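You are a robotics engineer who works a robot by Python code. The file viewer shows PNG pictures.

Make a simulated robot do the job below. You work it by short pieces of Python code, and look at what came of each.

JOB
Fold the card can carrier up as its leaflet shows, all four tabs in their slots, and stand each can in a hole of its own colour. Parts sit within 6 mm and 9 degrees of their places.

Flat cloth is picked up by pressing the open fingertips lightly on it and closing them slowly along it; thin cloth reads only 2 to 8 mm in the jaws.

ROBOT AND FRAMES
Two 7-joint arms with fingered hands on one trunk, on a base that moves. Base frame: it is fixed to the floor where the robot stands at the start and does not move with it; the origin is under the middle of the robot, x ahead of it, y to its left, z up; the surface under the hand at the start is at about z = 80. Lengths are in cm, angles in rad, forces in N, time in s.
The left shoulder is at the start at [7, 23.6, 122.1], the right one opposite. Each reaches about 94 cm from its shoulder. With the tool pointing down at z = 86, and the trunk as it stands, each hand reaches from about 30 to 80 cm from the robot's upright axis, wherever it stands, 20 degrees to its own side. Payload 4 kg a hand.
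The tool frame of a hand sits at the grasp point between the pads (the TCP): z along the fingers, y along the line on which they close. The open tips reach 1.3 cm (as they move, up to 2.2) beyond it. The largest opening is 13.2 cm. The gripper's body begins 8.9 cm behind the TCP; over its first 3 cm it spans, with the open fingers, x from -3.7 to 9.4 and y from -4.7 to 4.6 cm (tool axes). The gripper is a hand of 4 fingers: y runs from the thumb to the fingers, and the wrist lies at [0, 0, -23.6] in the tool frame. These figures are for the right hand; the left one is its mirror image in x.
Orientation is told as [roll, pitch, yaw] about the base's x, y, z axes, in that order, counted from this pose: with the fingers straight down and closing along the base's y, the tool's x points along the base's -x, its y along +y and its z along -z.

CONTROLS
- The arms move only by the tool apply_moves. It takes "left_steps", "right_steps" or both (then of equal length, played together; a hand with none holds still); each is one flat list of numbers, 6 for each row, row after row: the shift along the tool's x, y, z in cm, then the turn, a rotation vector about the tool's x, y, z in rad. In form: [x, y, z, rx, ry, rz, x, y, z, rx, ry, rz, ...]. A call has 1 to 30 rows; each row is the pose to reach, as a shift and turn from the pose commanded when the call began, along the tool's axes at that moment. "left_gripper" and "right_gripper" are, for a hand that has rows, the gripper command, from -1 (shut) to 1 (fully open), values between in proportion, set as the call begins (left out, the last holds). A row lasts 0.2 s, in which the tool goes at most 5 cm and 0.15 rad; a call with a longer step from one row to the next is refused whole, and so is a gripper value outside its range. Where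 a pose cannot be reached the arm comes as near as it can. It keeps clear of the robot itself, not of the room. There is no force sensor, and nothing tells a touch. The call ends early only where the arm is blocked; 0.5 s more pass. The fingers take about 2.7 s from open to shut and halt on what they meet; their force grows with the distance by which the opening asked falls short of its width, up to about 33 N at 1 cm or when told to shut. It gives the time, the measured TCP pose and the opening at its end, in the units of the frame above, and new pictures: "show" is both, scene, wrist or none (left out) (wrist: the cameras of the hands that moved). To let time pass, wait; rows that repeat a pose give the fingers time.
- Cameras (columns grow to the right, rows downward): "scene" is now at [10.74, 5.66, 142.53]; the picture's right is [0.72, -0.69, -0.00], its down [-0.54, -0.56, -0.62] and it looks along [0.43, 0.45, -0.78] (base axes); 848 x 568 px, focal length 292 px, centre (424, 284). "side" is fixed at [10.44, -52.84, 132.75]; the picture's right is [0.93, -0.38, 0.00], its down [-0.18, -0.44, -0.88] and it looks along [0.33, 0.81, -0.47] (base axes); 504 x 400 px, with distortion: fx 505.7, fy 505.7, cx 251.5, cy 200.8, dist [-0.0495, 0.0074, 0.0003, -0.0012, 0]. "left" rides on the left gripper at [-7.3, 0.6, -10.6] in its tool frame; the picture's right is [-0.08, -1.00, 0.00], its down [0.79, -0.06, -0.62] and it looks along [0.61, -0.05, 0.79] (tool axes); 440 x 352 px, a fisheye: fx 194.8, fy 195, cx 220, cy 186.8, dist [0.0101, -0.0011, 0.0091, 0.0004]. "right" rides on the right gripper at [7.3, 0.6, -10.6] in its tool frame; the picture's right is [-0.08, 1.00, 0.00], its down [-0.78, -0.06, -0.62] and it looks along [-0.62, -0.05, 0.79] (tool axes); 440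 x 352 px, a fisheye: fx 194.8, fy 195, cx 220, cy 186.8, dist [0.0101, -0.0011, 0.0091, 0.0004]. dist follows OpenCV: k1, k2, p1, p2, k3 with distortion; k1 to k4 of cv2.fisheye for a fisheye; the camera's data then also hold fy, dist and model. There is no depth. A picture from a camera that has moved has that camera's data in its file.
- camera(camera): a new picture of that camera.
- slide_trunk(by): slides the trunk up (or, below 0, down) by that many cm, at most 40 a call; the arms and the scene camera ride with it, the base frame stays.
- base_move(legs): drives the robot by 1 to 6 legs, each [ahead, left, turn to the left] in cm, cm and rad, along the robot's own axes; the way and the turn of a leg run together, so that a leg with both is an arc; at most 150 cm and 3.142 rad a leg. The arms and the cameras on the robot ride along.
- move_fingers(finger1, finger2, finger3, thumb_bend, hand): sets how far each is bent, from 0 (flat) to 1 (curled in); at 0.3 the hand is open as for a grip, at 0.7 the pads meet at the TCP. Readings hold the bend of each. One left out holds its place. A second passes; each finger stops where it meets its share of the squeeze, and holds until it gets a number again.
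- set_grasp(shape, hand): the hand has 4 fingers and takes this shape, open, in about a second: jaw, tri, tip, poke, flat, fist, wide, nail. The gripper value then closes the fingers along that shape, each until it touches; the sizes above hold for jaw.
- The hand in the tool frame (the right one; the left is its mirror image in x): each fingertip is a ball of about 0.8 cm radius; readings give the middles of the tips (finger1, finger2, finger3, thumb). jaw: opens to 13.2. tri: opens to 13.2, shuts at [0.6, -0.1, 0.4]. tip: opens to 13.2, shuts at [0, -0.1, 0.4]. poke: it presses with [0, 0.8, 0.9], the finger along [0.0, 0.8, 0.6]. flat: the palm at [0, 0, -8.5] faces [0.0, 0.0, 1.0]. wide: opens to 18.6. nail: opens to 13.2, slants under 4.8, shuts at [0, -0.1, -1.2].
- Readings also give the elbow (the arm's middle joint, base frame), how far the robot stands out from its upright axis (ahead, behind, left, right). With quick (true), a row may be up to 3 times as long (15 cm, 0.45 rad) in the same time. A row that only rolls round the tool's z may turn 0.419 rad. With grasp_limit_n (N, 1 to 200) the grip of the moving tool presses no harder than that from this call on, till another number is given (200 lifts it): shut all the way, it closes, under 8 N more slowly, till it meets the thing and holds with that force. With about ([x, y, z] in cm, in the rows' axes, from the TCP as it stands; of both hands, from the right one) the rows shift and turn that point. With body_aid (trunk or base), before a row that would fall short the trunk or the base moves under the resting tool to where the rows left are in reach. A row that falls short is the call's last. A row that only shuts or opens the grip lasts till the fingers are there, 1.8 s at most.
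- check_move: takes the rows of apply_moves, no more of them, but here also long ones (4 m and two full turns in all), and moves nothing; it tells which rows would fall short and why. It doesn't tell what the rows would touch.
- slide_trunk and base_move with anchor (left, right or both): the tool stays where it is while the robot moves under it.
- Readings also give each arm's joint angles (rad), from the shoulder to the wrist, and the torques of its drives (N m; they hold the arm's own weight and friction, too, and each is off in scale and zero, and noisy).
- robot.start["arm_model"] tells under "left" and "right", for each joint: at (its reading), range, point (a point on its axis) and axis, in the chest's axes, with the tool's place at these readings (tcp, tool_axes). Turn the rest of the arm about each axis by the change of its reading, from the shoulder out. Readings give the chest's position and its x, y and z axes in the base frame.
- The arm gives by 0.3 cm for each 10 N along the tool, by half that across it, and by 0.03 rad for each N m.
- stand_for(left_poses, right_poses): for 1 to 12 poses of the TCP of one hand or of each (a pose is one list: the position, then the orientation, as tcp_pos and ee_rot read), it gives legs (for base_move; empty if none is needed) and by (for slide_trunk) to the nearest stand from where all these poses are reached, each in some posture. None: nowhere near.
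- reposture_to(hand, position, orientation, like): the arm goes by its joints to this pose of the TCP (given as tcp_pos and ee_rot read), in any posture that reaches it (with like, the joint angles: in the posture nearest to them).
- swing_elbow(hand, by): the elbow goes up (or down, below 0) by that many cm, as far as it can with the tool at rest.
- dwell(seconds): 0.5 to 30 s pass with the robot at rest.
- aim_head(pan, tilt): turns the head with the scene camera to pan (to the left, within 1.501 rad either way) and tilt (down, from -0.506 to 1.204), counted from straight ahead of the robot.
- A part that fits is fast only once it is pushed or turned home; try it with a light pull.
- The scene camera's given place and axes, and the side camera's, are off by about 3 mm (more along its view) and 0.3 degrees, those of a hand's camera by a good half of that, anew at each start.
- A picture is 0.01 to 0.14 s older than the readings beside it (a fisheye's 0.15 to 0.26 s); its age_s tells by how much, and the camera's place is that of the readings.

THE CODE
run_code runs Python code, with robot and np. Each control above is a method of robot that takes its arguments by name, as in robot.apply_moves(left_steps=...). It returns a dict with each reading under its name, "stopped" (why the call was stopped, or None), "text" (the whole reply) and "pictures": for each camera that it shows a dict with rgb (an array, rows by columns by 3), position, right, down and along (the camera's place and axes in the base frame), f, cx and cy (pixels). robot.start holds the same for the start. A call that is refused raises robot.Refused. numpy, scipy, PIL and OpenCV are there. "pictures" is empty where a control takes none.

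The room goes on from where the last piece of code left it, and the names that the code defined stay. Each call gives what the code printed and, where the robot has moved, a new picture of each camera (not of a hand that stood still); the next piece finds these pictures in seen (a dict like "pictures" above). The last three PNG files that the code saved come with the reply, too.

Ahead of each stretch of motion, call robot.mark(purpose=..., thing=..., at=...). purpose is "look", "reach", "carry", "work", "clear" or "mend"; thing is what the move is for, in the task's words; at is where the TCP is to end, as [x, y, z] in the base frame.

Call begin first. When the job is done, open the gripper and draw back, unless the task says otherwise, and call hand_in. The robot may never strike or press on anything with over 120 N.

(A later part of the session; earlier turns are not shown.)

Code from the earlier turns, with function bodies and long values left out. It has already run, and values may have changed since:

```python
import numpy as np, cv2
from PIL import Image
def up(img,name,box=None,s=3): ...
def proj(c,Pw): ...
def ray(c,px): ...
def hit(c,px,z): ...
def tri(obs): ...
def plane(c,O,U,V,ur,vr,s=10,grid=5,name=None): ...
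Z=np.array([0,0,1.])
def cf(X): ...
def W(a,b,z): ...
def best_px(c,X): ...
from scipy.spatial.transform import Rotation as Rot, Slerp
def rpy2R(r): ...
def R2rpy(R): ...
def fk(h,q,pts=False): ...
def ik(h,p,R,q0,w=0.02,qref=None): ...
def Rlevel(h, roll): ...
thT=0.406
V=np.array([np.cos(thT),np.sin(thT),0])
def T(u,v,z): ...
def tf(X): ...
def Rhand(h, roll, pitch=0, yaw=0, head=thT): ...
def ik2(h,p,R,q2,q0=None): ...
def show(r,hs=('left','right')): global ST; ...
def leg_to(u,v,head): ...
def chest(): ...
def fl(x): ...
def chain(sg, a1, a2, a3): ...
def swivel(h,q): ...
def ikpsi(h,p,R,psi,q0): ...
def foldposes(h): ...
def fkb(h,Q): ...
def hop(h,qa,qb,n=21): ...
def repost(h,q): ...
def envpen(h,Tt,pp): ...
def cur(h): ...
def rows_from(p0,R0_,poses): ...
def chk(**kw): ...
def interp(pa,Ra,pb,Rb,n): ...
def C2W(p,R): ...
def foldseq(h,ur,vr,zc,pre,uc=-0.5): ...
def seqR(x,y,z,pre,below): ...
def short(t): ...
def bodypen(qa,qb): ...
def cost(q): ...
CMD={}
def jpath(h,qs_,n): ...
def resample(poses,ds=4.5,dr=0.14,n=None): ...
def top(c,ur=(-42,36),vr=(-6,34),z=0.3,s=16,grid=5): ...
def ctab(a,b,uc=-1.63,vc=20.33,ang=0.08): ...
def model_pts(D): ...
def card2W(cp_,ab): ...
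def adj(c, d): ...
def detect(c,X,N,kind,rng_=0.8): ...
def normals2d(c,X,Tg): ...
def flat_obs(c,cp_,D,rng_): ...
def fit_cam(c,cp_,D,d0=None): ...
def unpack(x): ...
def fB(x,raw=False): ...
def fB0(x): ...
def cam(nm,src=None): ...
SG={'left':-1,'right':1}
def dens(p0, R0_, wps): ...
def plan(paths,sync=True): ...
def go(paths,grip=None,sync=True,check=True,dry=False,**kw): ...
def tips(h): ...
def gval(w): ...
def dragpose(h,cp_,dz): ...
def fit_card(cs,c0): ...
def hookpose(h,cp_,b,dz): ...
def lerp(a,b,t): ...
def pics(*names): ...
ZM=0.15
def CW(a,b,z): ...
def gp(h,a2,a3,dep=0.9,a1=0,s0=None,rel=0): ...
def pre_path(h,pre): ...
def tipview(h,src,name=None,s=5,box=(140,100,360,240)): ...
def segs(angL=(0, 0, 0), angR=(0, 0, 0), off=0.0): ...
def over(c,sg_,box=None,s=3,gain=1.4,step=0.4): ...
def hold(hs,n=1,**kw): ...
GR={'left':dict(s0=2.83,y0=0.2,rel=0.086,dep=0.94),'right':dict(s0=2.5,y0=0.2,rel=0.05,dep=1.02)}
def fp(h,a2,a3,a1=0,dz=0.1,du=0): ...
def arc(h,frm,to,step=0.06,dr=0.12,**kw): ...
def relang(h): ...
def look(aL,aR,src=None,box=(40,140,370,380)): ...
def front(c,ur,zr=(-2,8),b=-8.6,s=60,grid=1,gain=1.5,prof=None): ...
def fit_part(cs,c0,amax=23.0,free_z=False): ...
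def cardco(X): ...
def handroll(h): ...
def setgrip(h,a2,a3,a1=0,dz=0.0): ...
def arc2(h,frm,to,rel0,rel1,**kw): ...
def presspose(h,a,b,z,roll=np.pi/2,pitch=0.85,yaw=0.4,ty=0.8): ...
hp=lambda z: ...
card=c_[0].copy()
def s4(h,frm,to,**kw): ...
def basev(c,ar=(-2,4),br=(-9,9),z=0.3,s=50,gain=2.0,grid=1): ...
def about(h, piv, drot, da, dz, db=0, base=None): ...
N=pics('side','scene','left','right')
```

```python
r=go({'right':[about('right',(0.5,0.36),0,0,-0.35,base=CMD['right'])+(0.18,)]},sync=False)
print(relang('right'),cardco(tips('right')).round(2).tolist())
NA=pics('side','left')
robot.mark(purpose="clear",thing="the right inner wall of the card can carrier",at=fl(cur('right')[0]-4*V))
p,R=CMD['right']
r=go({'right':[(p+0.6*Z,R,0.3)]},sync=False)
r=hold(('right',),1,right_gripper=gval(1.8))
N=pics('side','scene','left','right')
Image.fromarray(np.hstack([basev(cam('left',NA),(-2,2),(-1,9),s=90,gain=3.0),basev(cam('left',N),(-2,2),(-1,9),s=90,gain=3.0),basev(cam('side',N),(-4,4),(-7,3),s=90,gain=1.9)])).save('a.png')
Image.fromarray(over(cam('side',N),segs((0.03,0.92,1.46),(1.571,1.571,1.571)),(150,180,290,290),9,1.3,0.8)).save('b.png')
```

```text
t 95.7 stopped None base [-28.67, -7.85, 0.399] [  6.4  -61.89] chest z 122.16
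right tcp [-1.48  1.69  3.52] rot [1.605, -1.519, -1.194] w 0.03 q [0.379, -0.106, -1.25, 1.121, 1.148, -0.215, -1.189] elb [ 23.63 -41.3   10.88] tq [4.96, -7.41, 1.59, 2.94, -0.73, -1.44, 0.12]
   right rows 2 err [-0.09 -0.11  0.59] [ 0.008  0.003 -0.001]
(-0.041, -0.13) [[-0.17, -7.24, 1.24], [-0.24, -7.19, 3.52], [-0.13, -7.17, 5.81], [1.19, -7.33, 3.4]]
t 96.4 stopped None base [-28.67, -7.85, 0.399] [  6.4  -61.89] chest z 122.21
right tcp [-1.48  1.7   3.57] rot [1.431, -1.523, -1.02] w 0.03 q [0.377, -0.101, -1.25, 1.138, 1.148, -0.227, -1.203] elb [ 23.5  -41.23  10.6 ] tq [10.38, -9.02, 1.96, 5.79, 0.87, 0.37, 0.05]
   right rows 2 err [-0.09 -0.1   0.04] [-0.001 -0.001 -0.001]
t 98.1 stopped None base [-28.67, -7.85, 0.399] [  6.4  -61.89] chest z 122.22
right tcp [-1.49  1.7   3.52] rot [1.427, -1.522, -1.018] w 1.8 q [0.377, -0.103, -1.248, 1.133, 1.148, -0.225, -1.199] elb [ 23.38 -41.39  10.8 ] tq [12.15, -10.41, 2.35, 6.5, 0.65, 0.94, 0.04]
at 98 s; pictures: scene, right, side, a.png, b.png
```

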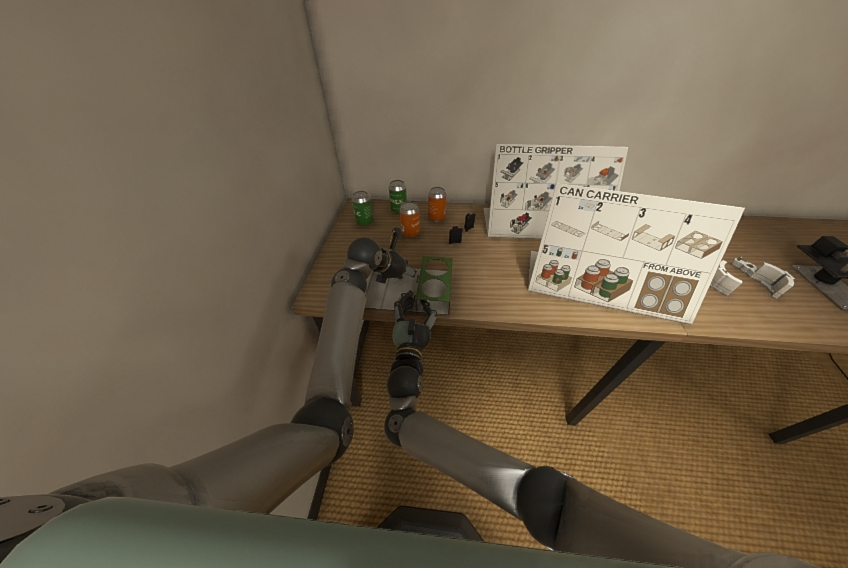

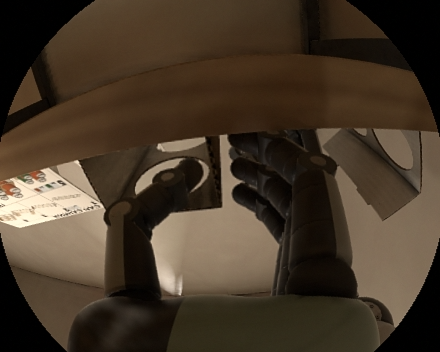

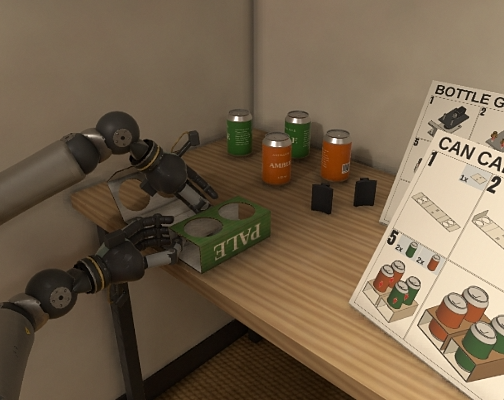

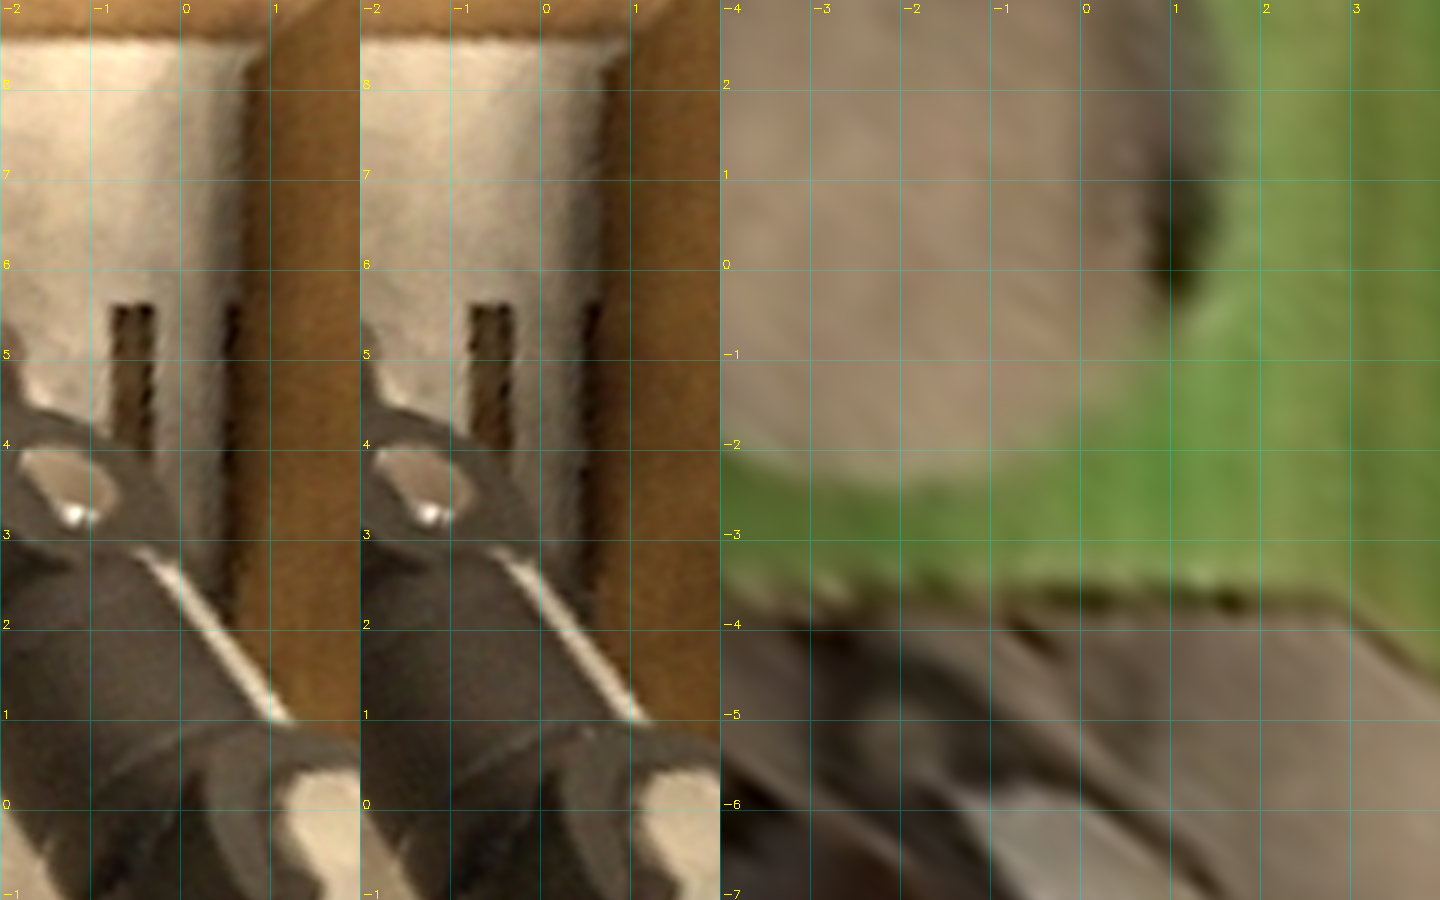

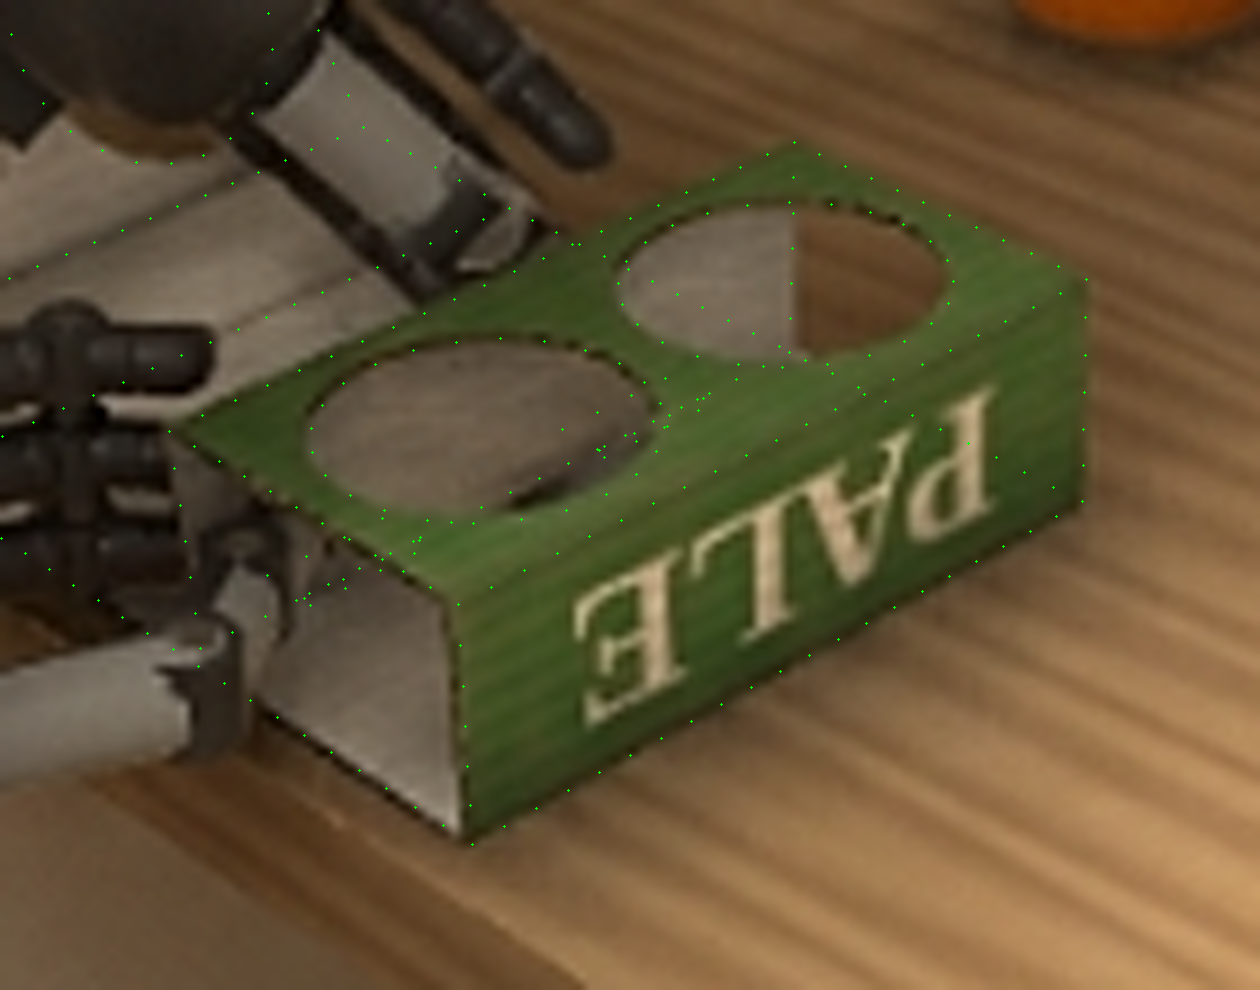

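```python
print(fit_part([cam(nm,N) for nm in ('side','scene')],card,amax=10))
A1,A2,A3=0.03,0.92,1.46
def tp(h,a1,a2,dep=None,dz=0.0,du=0.0):
    g_=GR[h]; p1,p2,p3,d=chain(SG[h],a1,a2,0); g=p2+g_['s0']*d
    R=Rhand(h,a1+a2+g_['rel'],0,0,thT+card[3])
    return CW(g[0]+du,-8.6+(g_['dep'] if dep is None else dep),ZM+dz+g[1])+g_['y0']*R[:,1],R
GR['left']=dict(s0=6.35,y0=0.15,rel=0.12,dep=0.4)
hr=lambda z: presspose('right',2.3,-0.8,z)
pl,Rl=cur('left'); pr,Rr=cur('right')
robot.mark(purpose="clear",thing="the card can carrier",at=fl(pr-4.5*V))
r=go({'left':[(pl+3.0*Z-2.5*V,Rl,1.4)],'right':[(pr-4.0*V+0.3*Z,Rr,1.4)]})
pl,Rl=cur('left'); pr,Rr=cur('right')
path={'left':[(CW(-7.0,-7.5,9.0),Rhand('left',1.45,0.5,-0.2),3.0),(CW(-12.0,-13.0,7.5),Rhand('left',1.2,0.15,-0.05),3.0),tp('left',A1,A2,dep=-4.0)+(2.0,),tp('left',A1,A2,dep=-2.6)+(1.0,),tp('left',A1,A2,dep=-2.6)],
      'right':[(CW(6.0,-14.0,8.0),Rhand('right',4.2,0.05,0),3.0),(CW(8.0,-12.0,13.0),Rhand('right',3.3,0.2,0.1),3.0),(CW(5.0,-6.0,14.5),Rhand('right',2.3,0.55,0.3),3.0),hr(9.5)+(2.0,),hr(6.8)+(1.2,)]}
robot.mark(purpose="reach",thing="the left holed panel and the top of the card can carrier",at=fl(tp('left',A1,A2)[0]))
r=go(path,grip={'left':gval(2.6),'right':gval(0.3)})
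if r:
    print(cardco(tips('left')).round(2).tolist(),cardco(tips('right')).round(2).tolist())
    N=pics('side','scene','left','right')
    sg_=segs((A1,A2,A3),(1.56,1.58,1.56))
    Image.fromarray(front(cam('left',N),(-24,-10),(-1,12),s=70,gain=2,prof=[(-1,(A1,A2,A3))])).save('a.png')
    Image.fromarray(over(cam('right',N),sg_,None,3,1.4,0.8)).save('b.png')
    Image.fromarray(over(cam('side',N),sg_,(60,140,300,300),5,1.3,0.8)).save('c.png')
```

```text
(array([-1.859,  9.357,  0.28 , -0.013]), np.float64(0.08), 23)
t 99.2 stopped None base [-28.67, -7.85, 0.399] [  6.4  -61.89] chest z 122.02
left tcp [-6.17 11.26  5.66] rot [-0.002, -0.722, 0.002] w 0.32 q [0.454, -0.194, 0.164, 1.529, -0.41, -1.299, 1.457] elb [-10.82 -37.06  12.77] tq [16.59, -1.57, -1.1, 7.65, -0.17, 0.73, -0.04]
right tcp [-1.15 -2.19  3.91] rot [1.405, -1.522, -0.993] w 1.8 q [0.325, -0.058, -1.314, 1.267, 1.237, -0.243, -1.278] elb [ 24.91 -43.24   9.71] tq [9.64, -10.17, 3.03, 6.43, 0.56, 0.89, 0.05]
   left rows 3 err [ 0.07 -0.16 -0.6 ] [-0.003 -0.003  0.001]
   right rows 3 err [0.34 0.11 0.09] [-0.001 -0.     0.003]
rows 26 right hand would fall short: row 21 (row 21: the arm would meet the robot's body; short by 1.3 cm and 0.122 rad; another posture of the arm reaches the last pose; with body_aid the robot looks for a place from which the rows are in reach)
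at 99 s; pictures: scene, right, left, side
```

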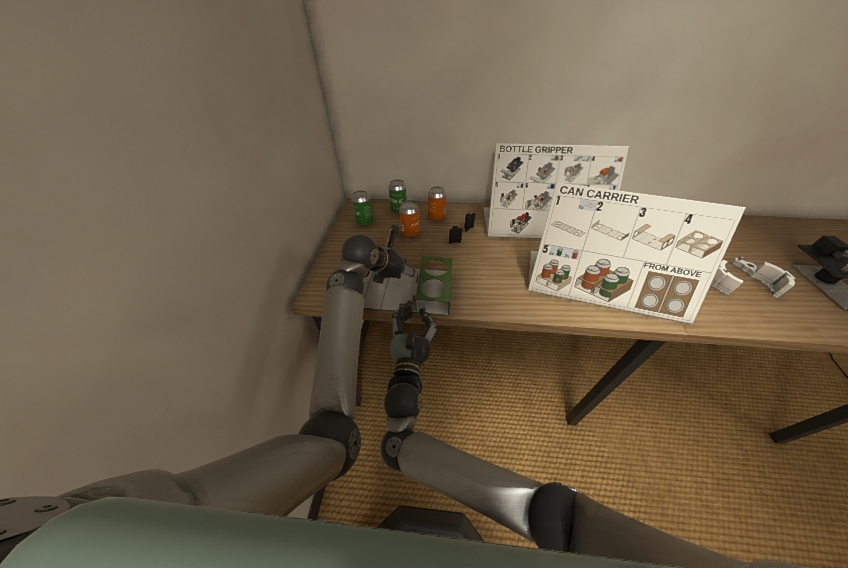

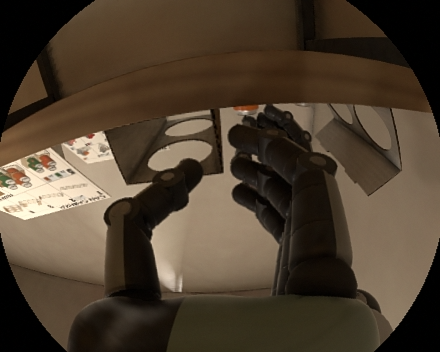

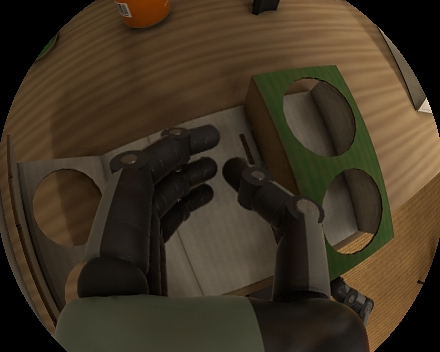

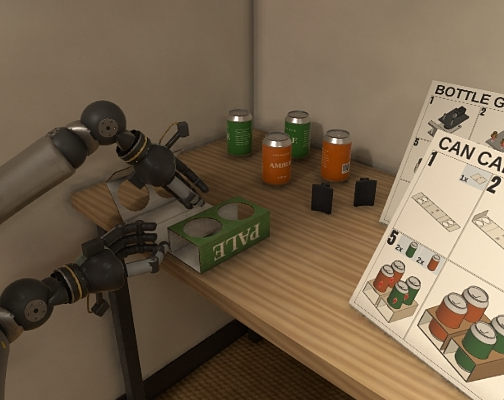

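```python
for yw,pt in ((0.4,0.85),(0.55,0.8),(0.65,0.8)):
    hr=lambda z: presspose('right',2.3,-0.8,z,pitch=pt,yaw=yw)
    path['right']=[(CW(6.0,-13.5,8.0),Rhand('right',4.2,0.05,0.1),3.0),(CW(9.0,-10.5,12.0),Rhand('right',3.3,0.2,0.3),3.0),(CW(6.5,-3.0,13.0),Rhand('right',2.3,0.5,yw),3.0),hr(9.0)+(2.0,),hr(6.8)+(1.2,)]
    print(yw,pt); go(path,dry=True)
```

```text
0.4 0.85
rows 26 every row is in reach
0.55 0.8
rows 26 every row is in reach
0.65 0.8
rows 26 every row is in reach
at 99 s; pictures: scene, side
```

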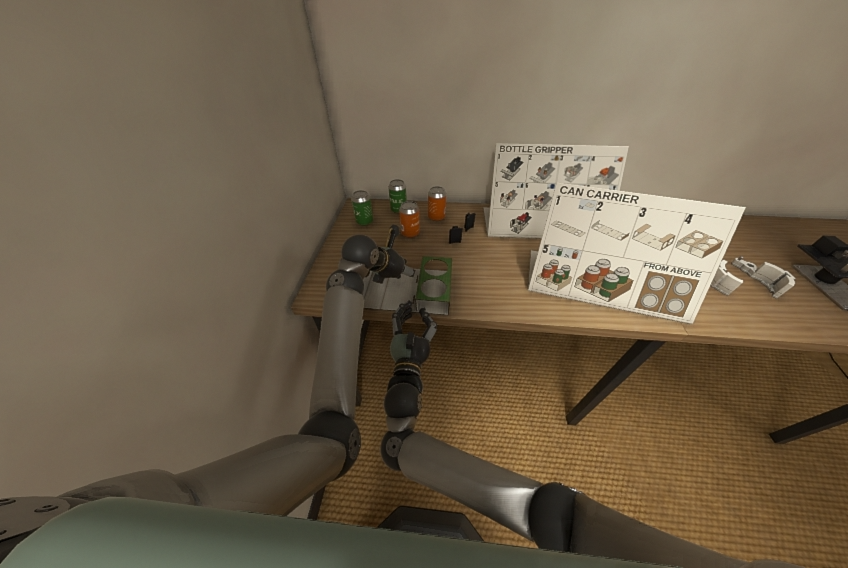

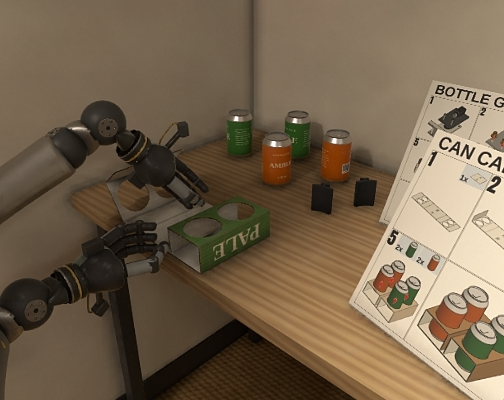

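```python
yw,pt=0.5,0.85
hr=lambda z: presspose('right',2.3,-0.8,z,pitch=0.85,yaw=0.5)
path['right']=[(CW(6.0,-13.5,8.0),Rhand('right',4.2,0.05,0.1),3.0),(CW(9.0,-10.5,12.0),Rhand('right',3.3,0.2,0.3),3.0),(CW(6.5,-3.0,13.0),Rhand('right',2.3,0.5,yw),3.0),hr(9.0)+(2.0,),hr(6.9)+(1.2,)]
robot.mark(purpose="reach",thing="the left holed panel and the top of the card can carrier",at=fl(tp('left',A1,A2)[0]))
r=go(path,grip={'left':gval(2.6),'right':gval(0.3)})
if r:
    print(cardco(tips('left')).round(2).tolist(),cardco(tips('right')).round(2).tolist())
    N=pics('side','scene','left','right')
    sg_=segs((A1,A2,A3),(1.56,1.58,1.56))
    Image.fromarray(front(cam('left',N),(-24,-10),(-1,12),s=70,gain=2,prof=[(-1,(A1,A2,A3))])).save('a.png')
    Image.fromarray(over(cam('right',N),sg_,None,3,1.4,0.8)).save('b.png')
    Image.fromarray(over(cam('side',N),sg_,(60,140,300,300),5,1.3,0.8)).save('c.png')
```

```text
t 106.1 stopped None base [-28.67, -7.85, 0.399] [  6.4  -61.89] chest z 122.1
left tcp [-20.64  -1.74   5.39] rot [-1.57, -1.071, 1.975] w 2.6 q [-0.269, -0.063, 0.178, 1.871, -0.185, -0.023, 2.063] elb [-15.61 -60.83   7.78] tq [3.83, 0.87, 0.87, 8.79, -0.08, 1.19, -0.07]
right tcp [-1.    9.22  9.84] rot [0.005, 0.728, -2.236] w 0.43 q [0.545, -0.222, -0.358, 1.435, -0.192, -1.285, 1.695] elb [ 21.29 -35.04  14.62] tq [16.8, -8.32, 0.25, 7.7, 0.1, 0.5, -0.02]
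   left rows 26 err [-0.08  0.07 -0.02] [-0.     0.001  0.002]
   right rows 26 err [-0.12 -0.15  0.25] [ 0.008  0.    -0.004]
[[-21.73, -10.69, 6.3], [-20.6, -10.68, 4.4], [-19.55, -10.59, 2.39], [-16.79, -10.71, 6.52]] [[0.61, 2.1, 11.04], [1.37, 0.61, 9.45], [2.31, -0.91, 7.88], [-0.27, -0.48, 9.58]]
at 106 s; pictures: scene, right, left, side, a.png, b.png, c.png
```

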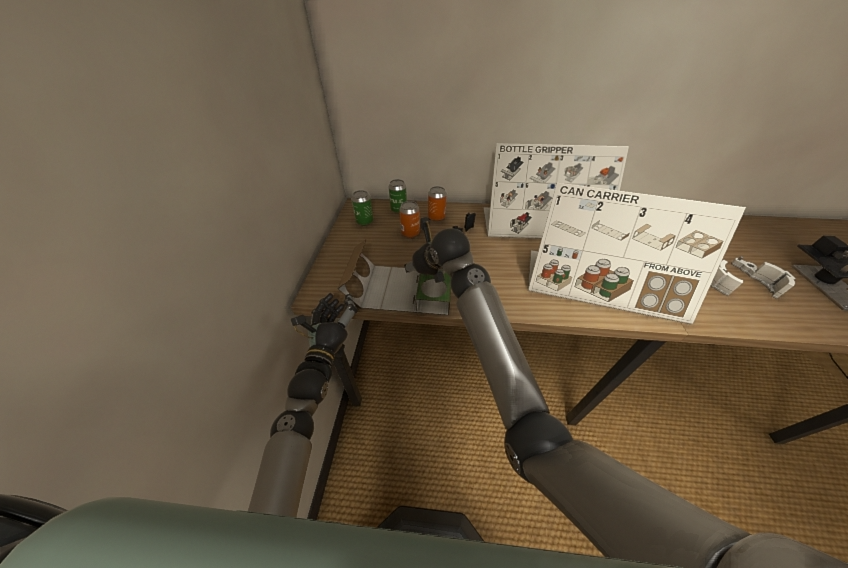

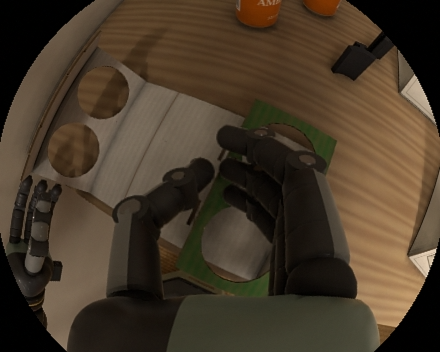

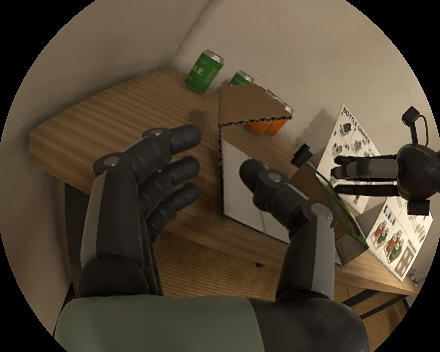

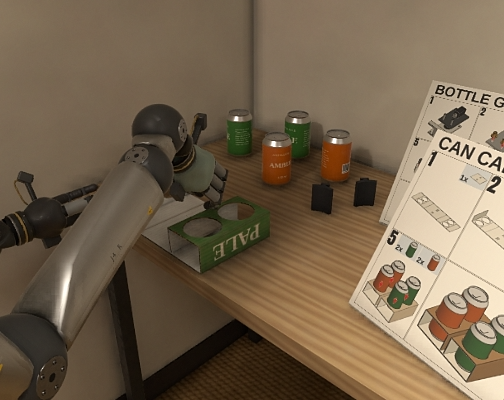

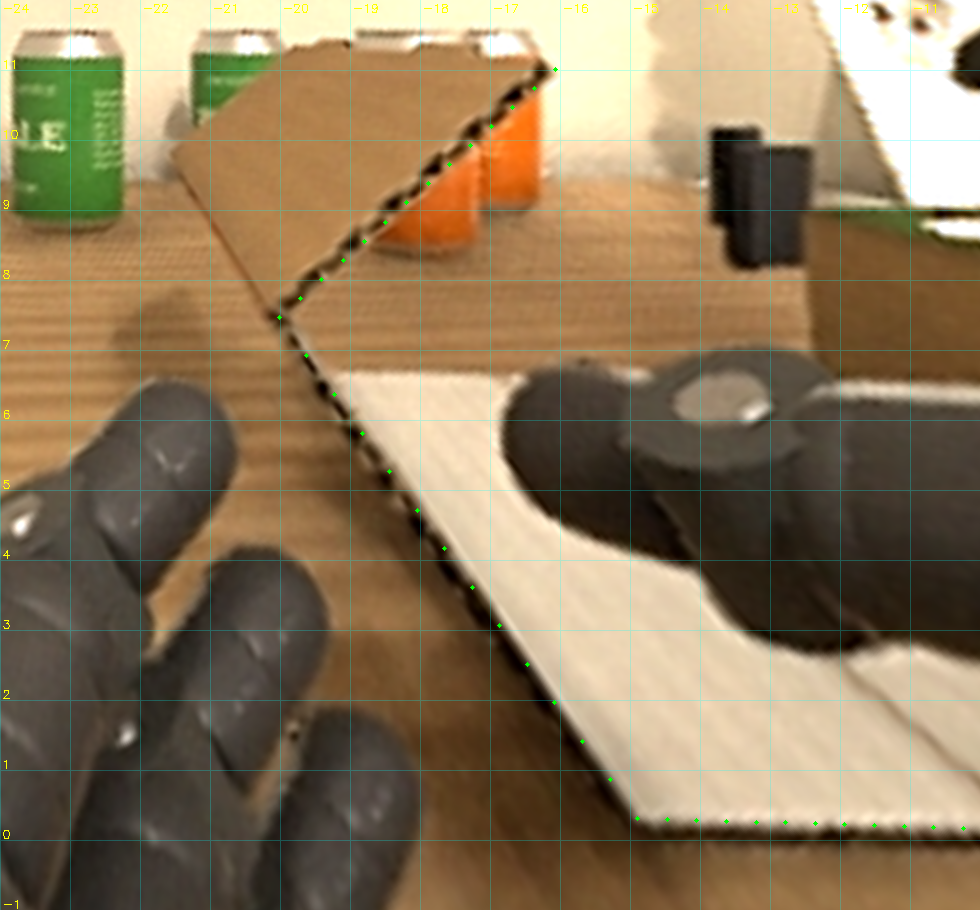

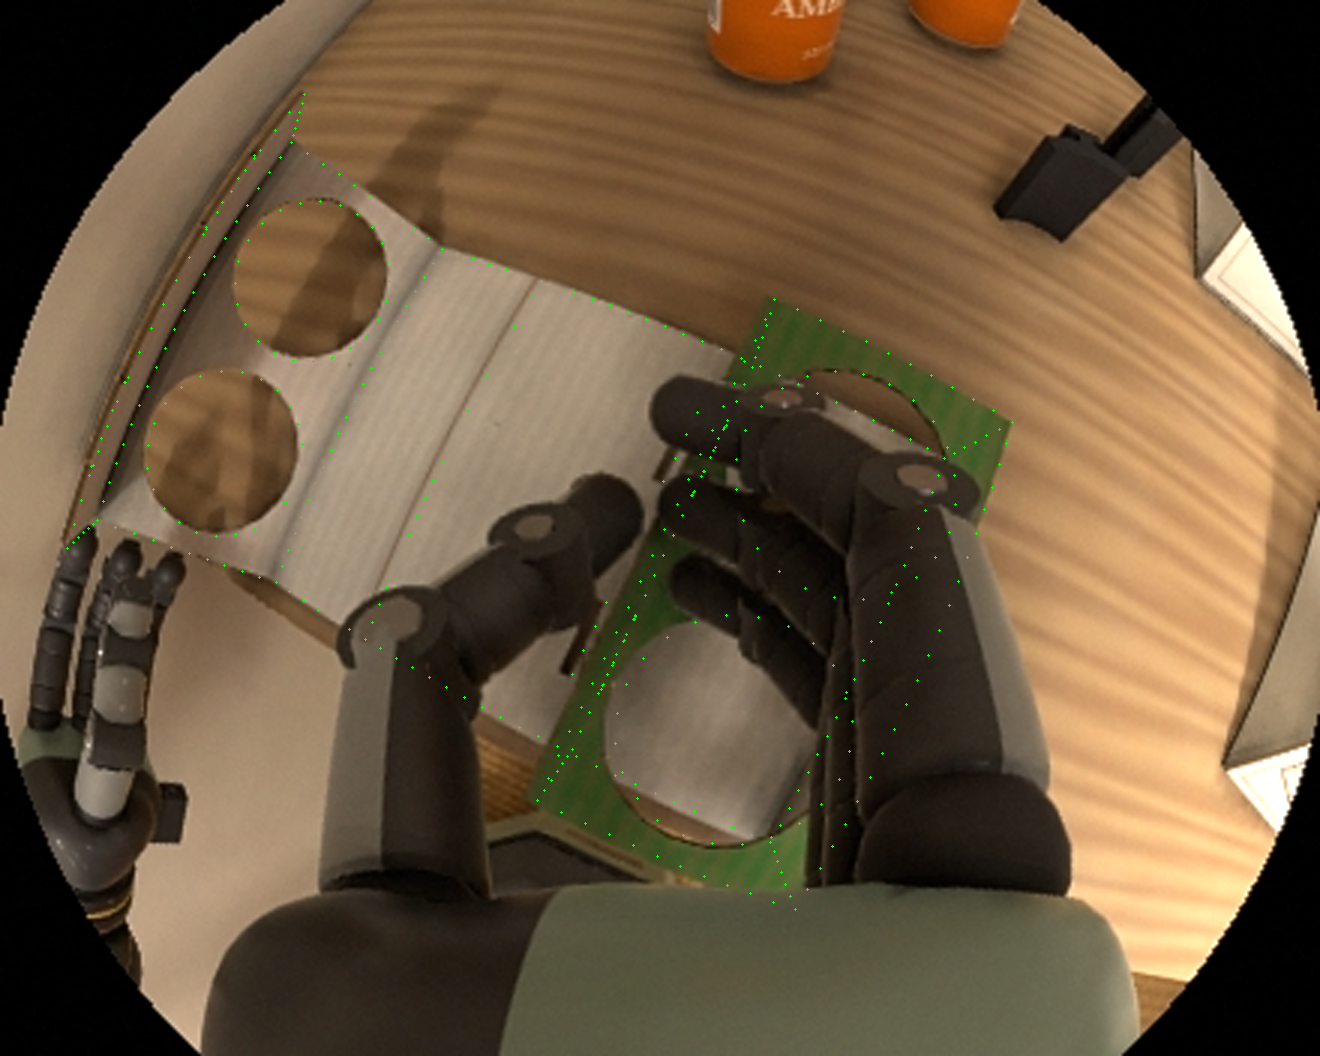

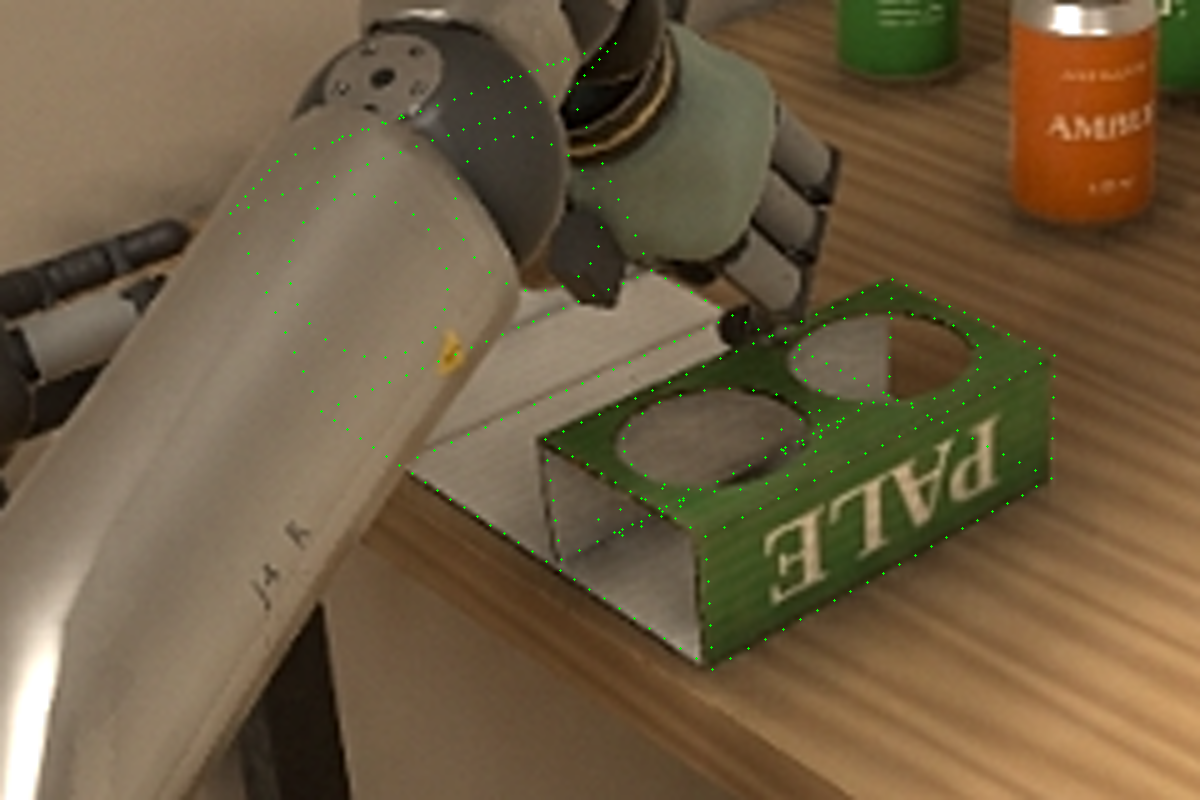

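```python
pr,Rr=cur('right')
robot.mark(purpose="reach",thing="the left holed panel and the top of the card can carrier",at=fl(tp('left',A1,A2)[0]))
r=go({'left':[tp('left',A1,A2,dep=0.42)+(0.8,)],'right':[(pr-1.35*Z,Rr,0.4)]})
print(cardco(tips('left')).round(2).tolist(),cardco(tips('right')).round(2).tolist())
d=cardco(tips('left'))[:,1]+8.6
if d.min()>0.45 and d.max()<1.25:
    r=hold(('left',),1,left_gripper=-1,grasp_limit_n=25)
    print(relang('left'),cardco(tips('left')).round(2).tolist())
N=pics('side','scene','left','right')
Image.fromarray(front(cam('left',N),(-24,-10),(-1,12),s=70,gain=2,prof=[(-1,(A1,A2,A3))])).save('a.png')
Image.fromarray(over(cam('right',N),sg_,(0,30,280,290),4,1.6,0.8)).save('b.png')
```

```text
t 107.3 stopped None base [-28.67, -7.85, 0.399] [  6.4  -61.89] chest z 122.11
left tcp [-20.4    1.32   5.48] rot [-1.573, -1.07, 1.975] w 2.6 q [-0.182, -0.059, 0.171, 1.798, -0.176, -0.038, 2.051] elb [-15.66 -58.11   7.31] tq [5.42, 0.62, 0.56, 9.24, -0.09, 1.04, -0.07]
right tcp [-0.88  9.32  8.59] rot [0.007, 0.73, -2.236] w 0.45 q [0.538, -0.215, -0.363, 1.417, -0.187, -1.255, 1.689] elb [ 21.81 -35.26  14.46] tq [14.08, -6.77, -0.23, 5.6, 0.02, -0.03, 0.03]
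   left rows 4 err [0.15 0.11 0.07] [ 0.001 -0.    -0.001]
   right rows 4 err [0.12 0.1  0.1 ] [ 0.002 -0.    -0.001]
[[-21.49, -7.62, 6.39], [-20.36, -7.61, 4.49], [-19.3, -7.51, 2.48], [-16.55, -7.66, 6.62]] [[0.73, 2.2, 9.8], [1.49, 0.71, 8.21], [2.26, -0.89, 6.8], [-0.16, -0.38, 8.33]]
t 109.0 stopped None base [-28.67, -7.85, 0.399] [  6.4  -61.89] chest z 122.03
left tcp [-20.43   1.32   5.52] rot [-1.573, -1.07, 1.975] w 0.0 q [-0.182, -0.059, 0.173, 1.798, -0.176, -0.038, 2.053] elb [-15.66 -58.11   7.31] tq [5.51, 0.63, 0.67, 8.44, 0.1, 1.05, -0.09]
(0.057, -0.07) [[-20.38, -7.6, 7.13], [-19.24, -7.61, 5.11], [-17.94, -7.58, 3.22], [-17.77, -7.73, 5.86]]
at 109 s; pictures: scene, right, left, side, a.png, b.png
```

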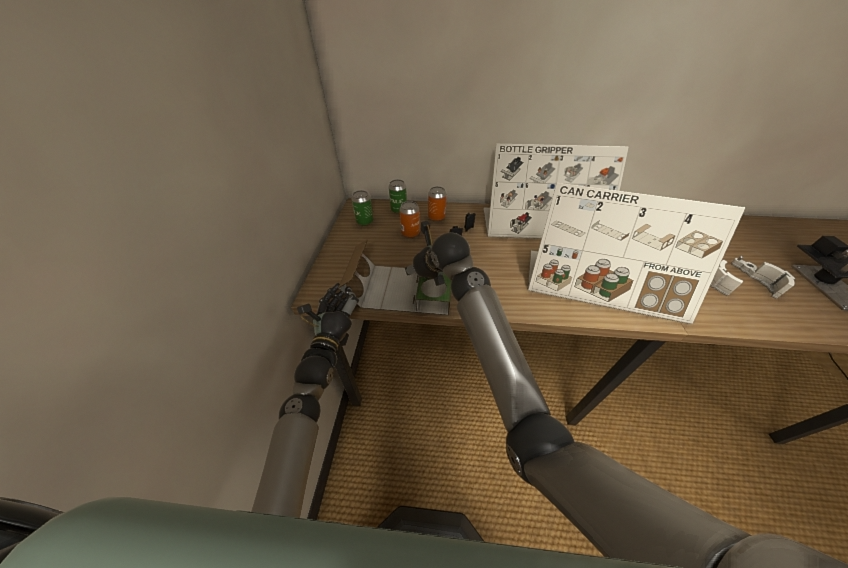

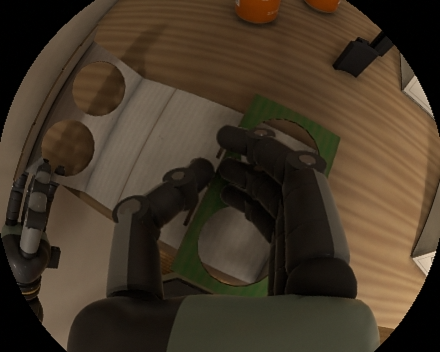

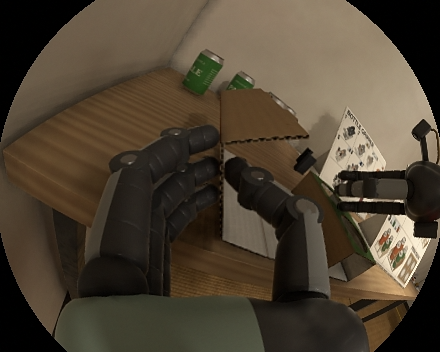

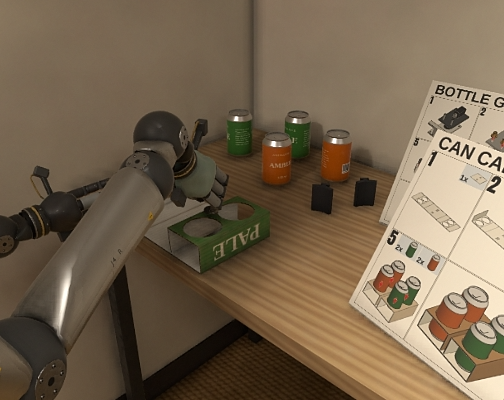

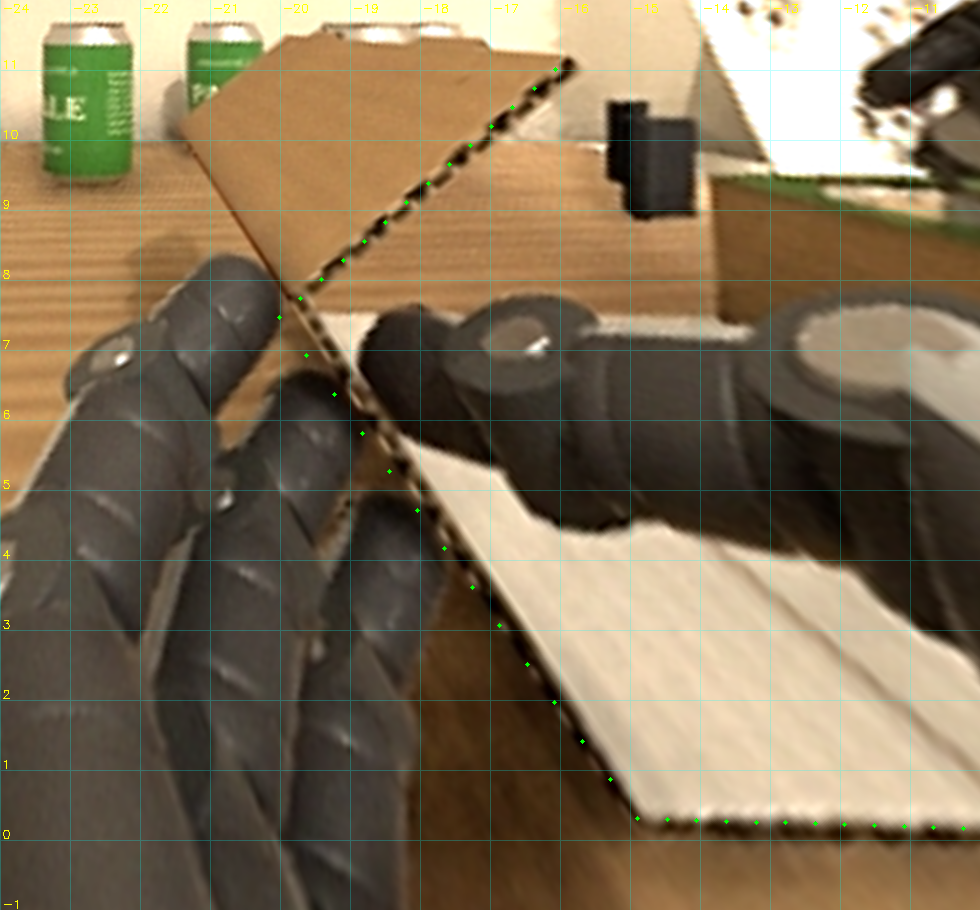

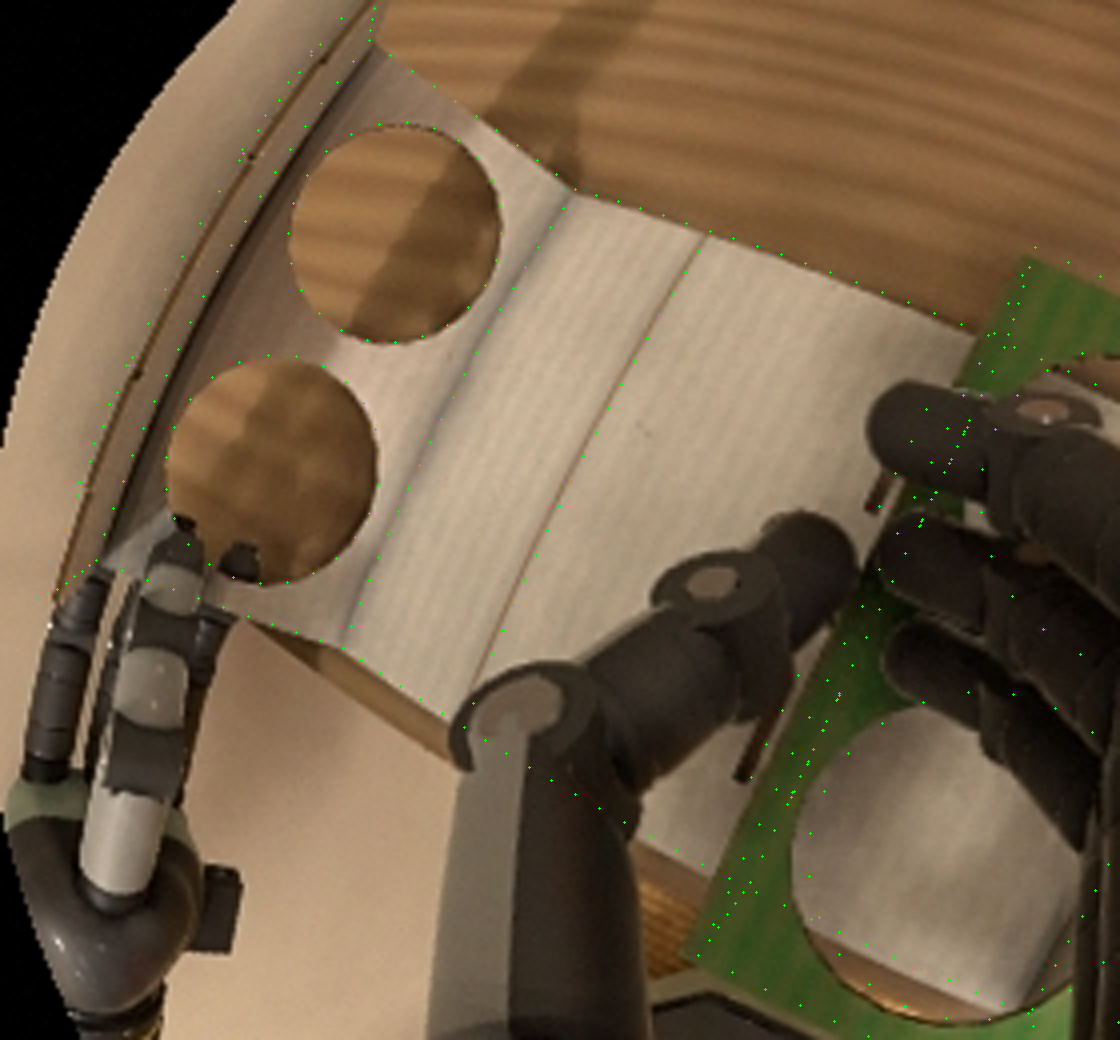

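```python
GR['left']=dict(s0=6.45,y0=0.12,rel=0.09,dep=float(cardco(cur('left')[0])[1]+8.6)); print(GR['left'])
def s4t(h,frm,to,**kw):
    frm,to=np.array(frm,float),np.array(to,float); n=max(1,int(np.ceil(np.abs(to-frm).sum()/0.06)))
    return [tp(h,a[0],a[1],**kw)+(1.3,0.11) for a in (frm+(to-frm)*t for t in np.linspace(0,1,n+1)[1:])]
robot.mark(purpose="work",thing="the left outer wall of the card can carrier (leaflet step 4)",at=fl(tp('left',1.571,1.571)[0]))
pr,Rr=CMD['right']
pl=s4t('left',(0.03,0.96),(0.5,1.38))+s4t('left',(0.5,1.38),(1.34,1.66))
r=go({'left':pl,'right':[(pr-0.15*Z*min(1,(i+1)/3),Rr) for i in range(len(pl))]},sync=('left',))
if r:
    print(relang('left'),cardco(tips('left')).round(2).tolist())
    N=pics('side','scene','left','right')
    sg_=segs((1.34,1.66,1.45),(1.56,1.58,1.56))
    Image.fromarray(front(cam('left',N),(-11,5),(-1,9),s=85,gain=2.5,prof=[(-1,(1.34,1.66,1.45)),(1,(1.56,1.58,1.56))])).save('a.png')
    Image.fromarray(np.hstack([basev(cam('right',N),(-4,2),(-9,9),s=60,gain=2.5),basev(cam('left',N),(-4,2),(-9,9),s=60,gain=3.5),basev(cam('scene',N),(-4,2),(-9,9),s=60,gain=2)])).save('b.png')
    print(cardco(cam('left',N)['position']),cardco(cam('right',N)['position']))
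```

```text
{'s0': 6.45, 'y0': 0.12, 'rel': 0.09, 'dep': 0.5271611602854058}
t 113.3 stopped None base [-28.67, -7.85, 0.399] [  6.4  -61.89] chest z 122.04
left tcp [-6.25  1.1   6.64] rot [1.57, -0.055, -1.167] w 0.0 q [-0.12, 0.061, -0.419, 1.78, 0.428, -0.072, 0.028] elb [-17.9  -56.16   7.35] tq [6.45, -1.81, 0.46, 9.31, -0.69, 1.42, -0.09]
right tcp [-0.88  9.28  8.73] rot [0.01, 0.728, -2.234] w 0.39 q [0.539, -0.215, -0.367, 1.415, -0.183, -1.258, 1.691] elb [ 21.63 -35.15  14.54] tq [13.24, -5.91, -0.18, 4.31, 0.06, -0.07, 0.11]
   left rows 19 err [-0.14 -0.18  0.11] [-0.001 -0.003  0.001]
   right rows 19 err [0.12 0.06 0.39] [ 0.002 -0.003 -0.001]
(0.107, 0.01) [[-2.18, -7.73, 7.64], [-4.51, -7.8, 7.4], [-6.72, -7.69, 6.9], [-4.32, -7.91, 5.89]]
[  2.84122838 -18.73856065   7.47      ] [ 2.0686417  -1.21079953 21.31      ]
at 113 s; pictures: scene, left, side, a.png, b.png
```

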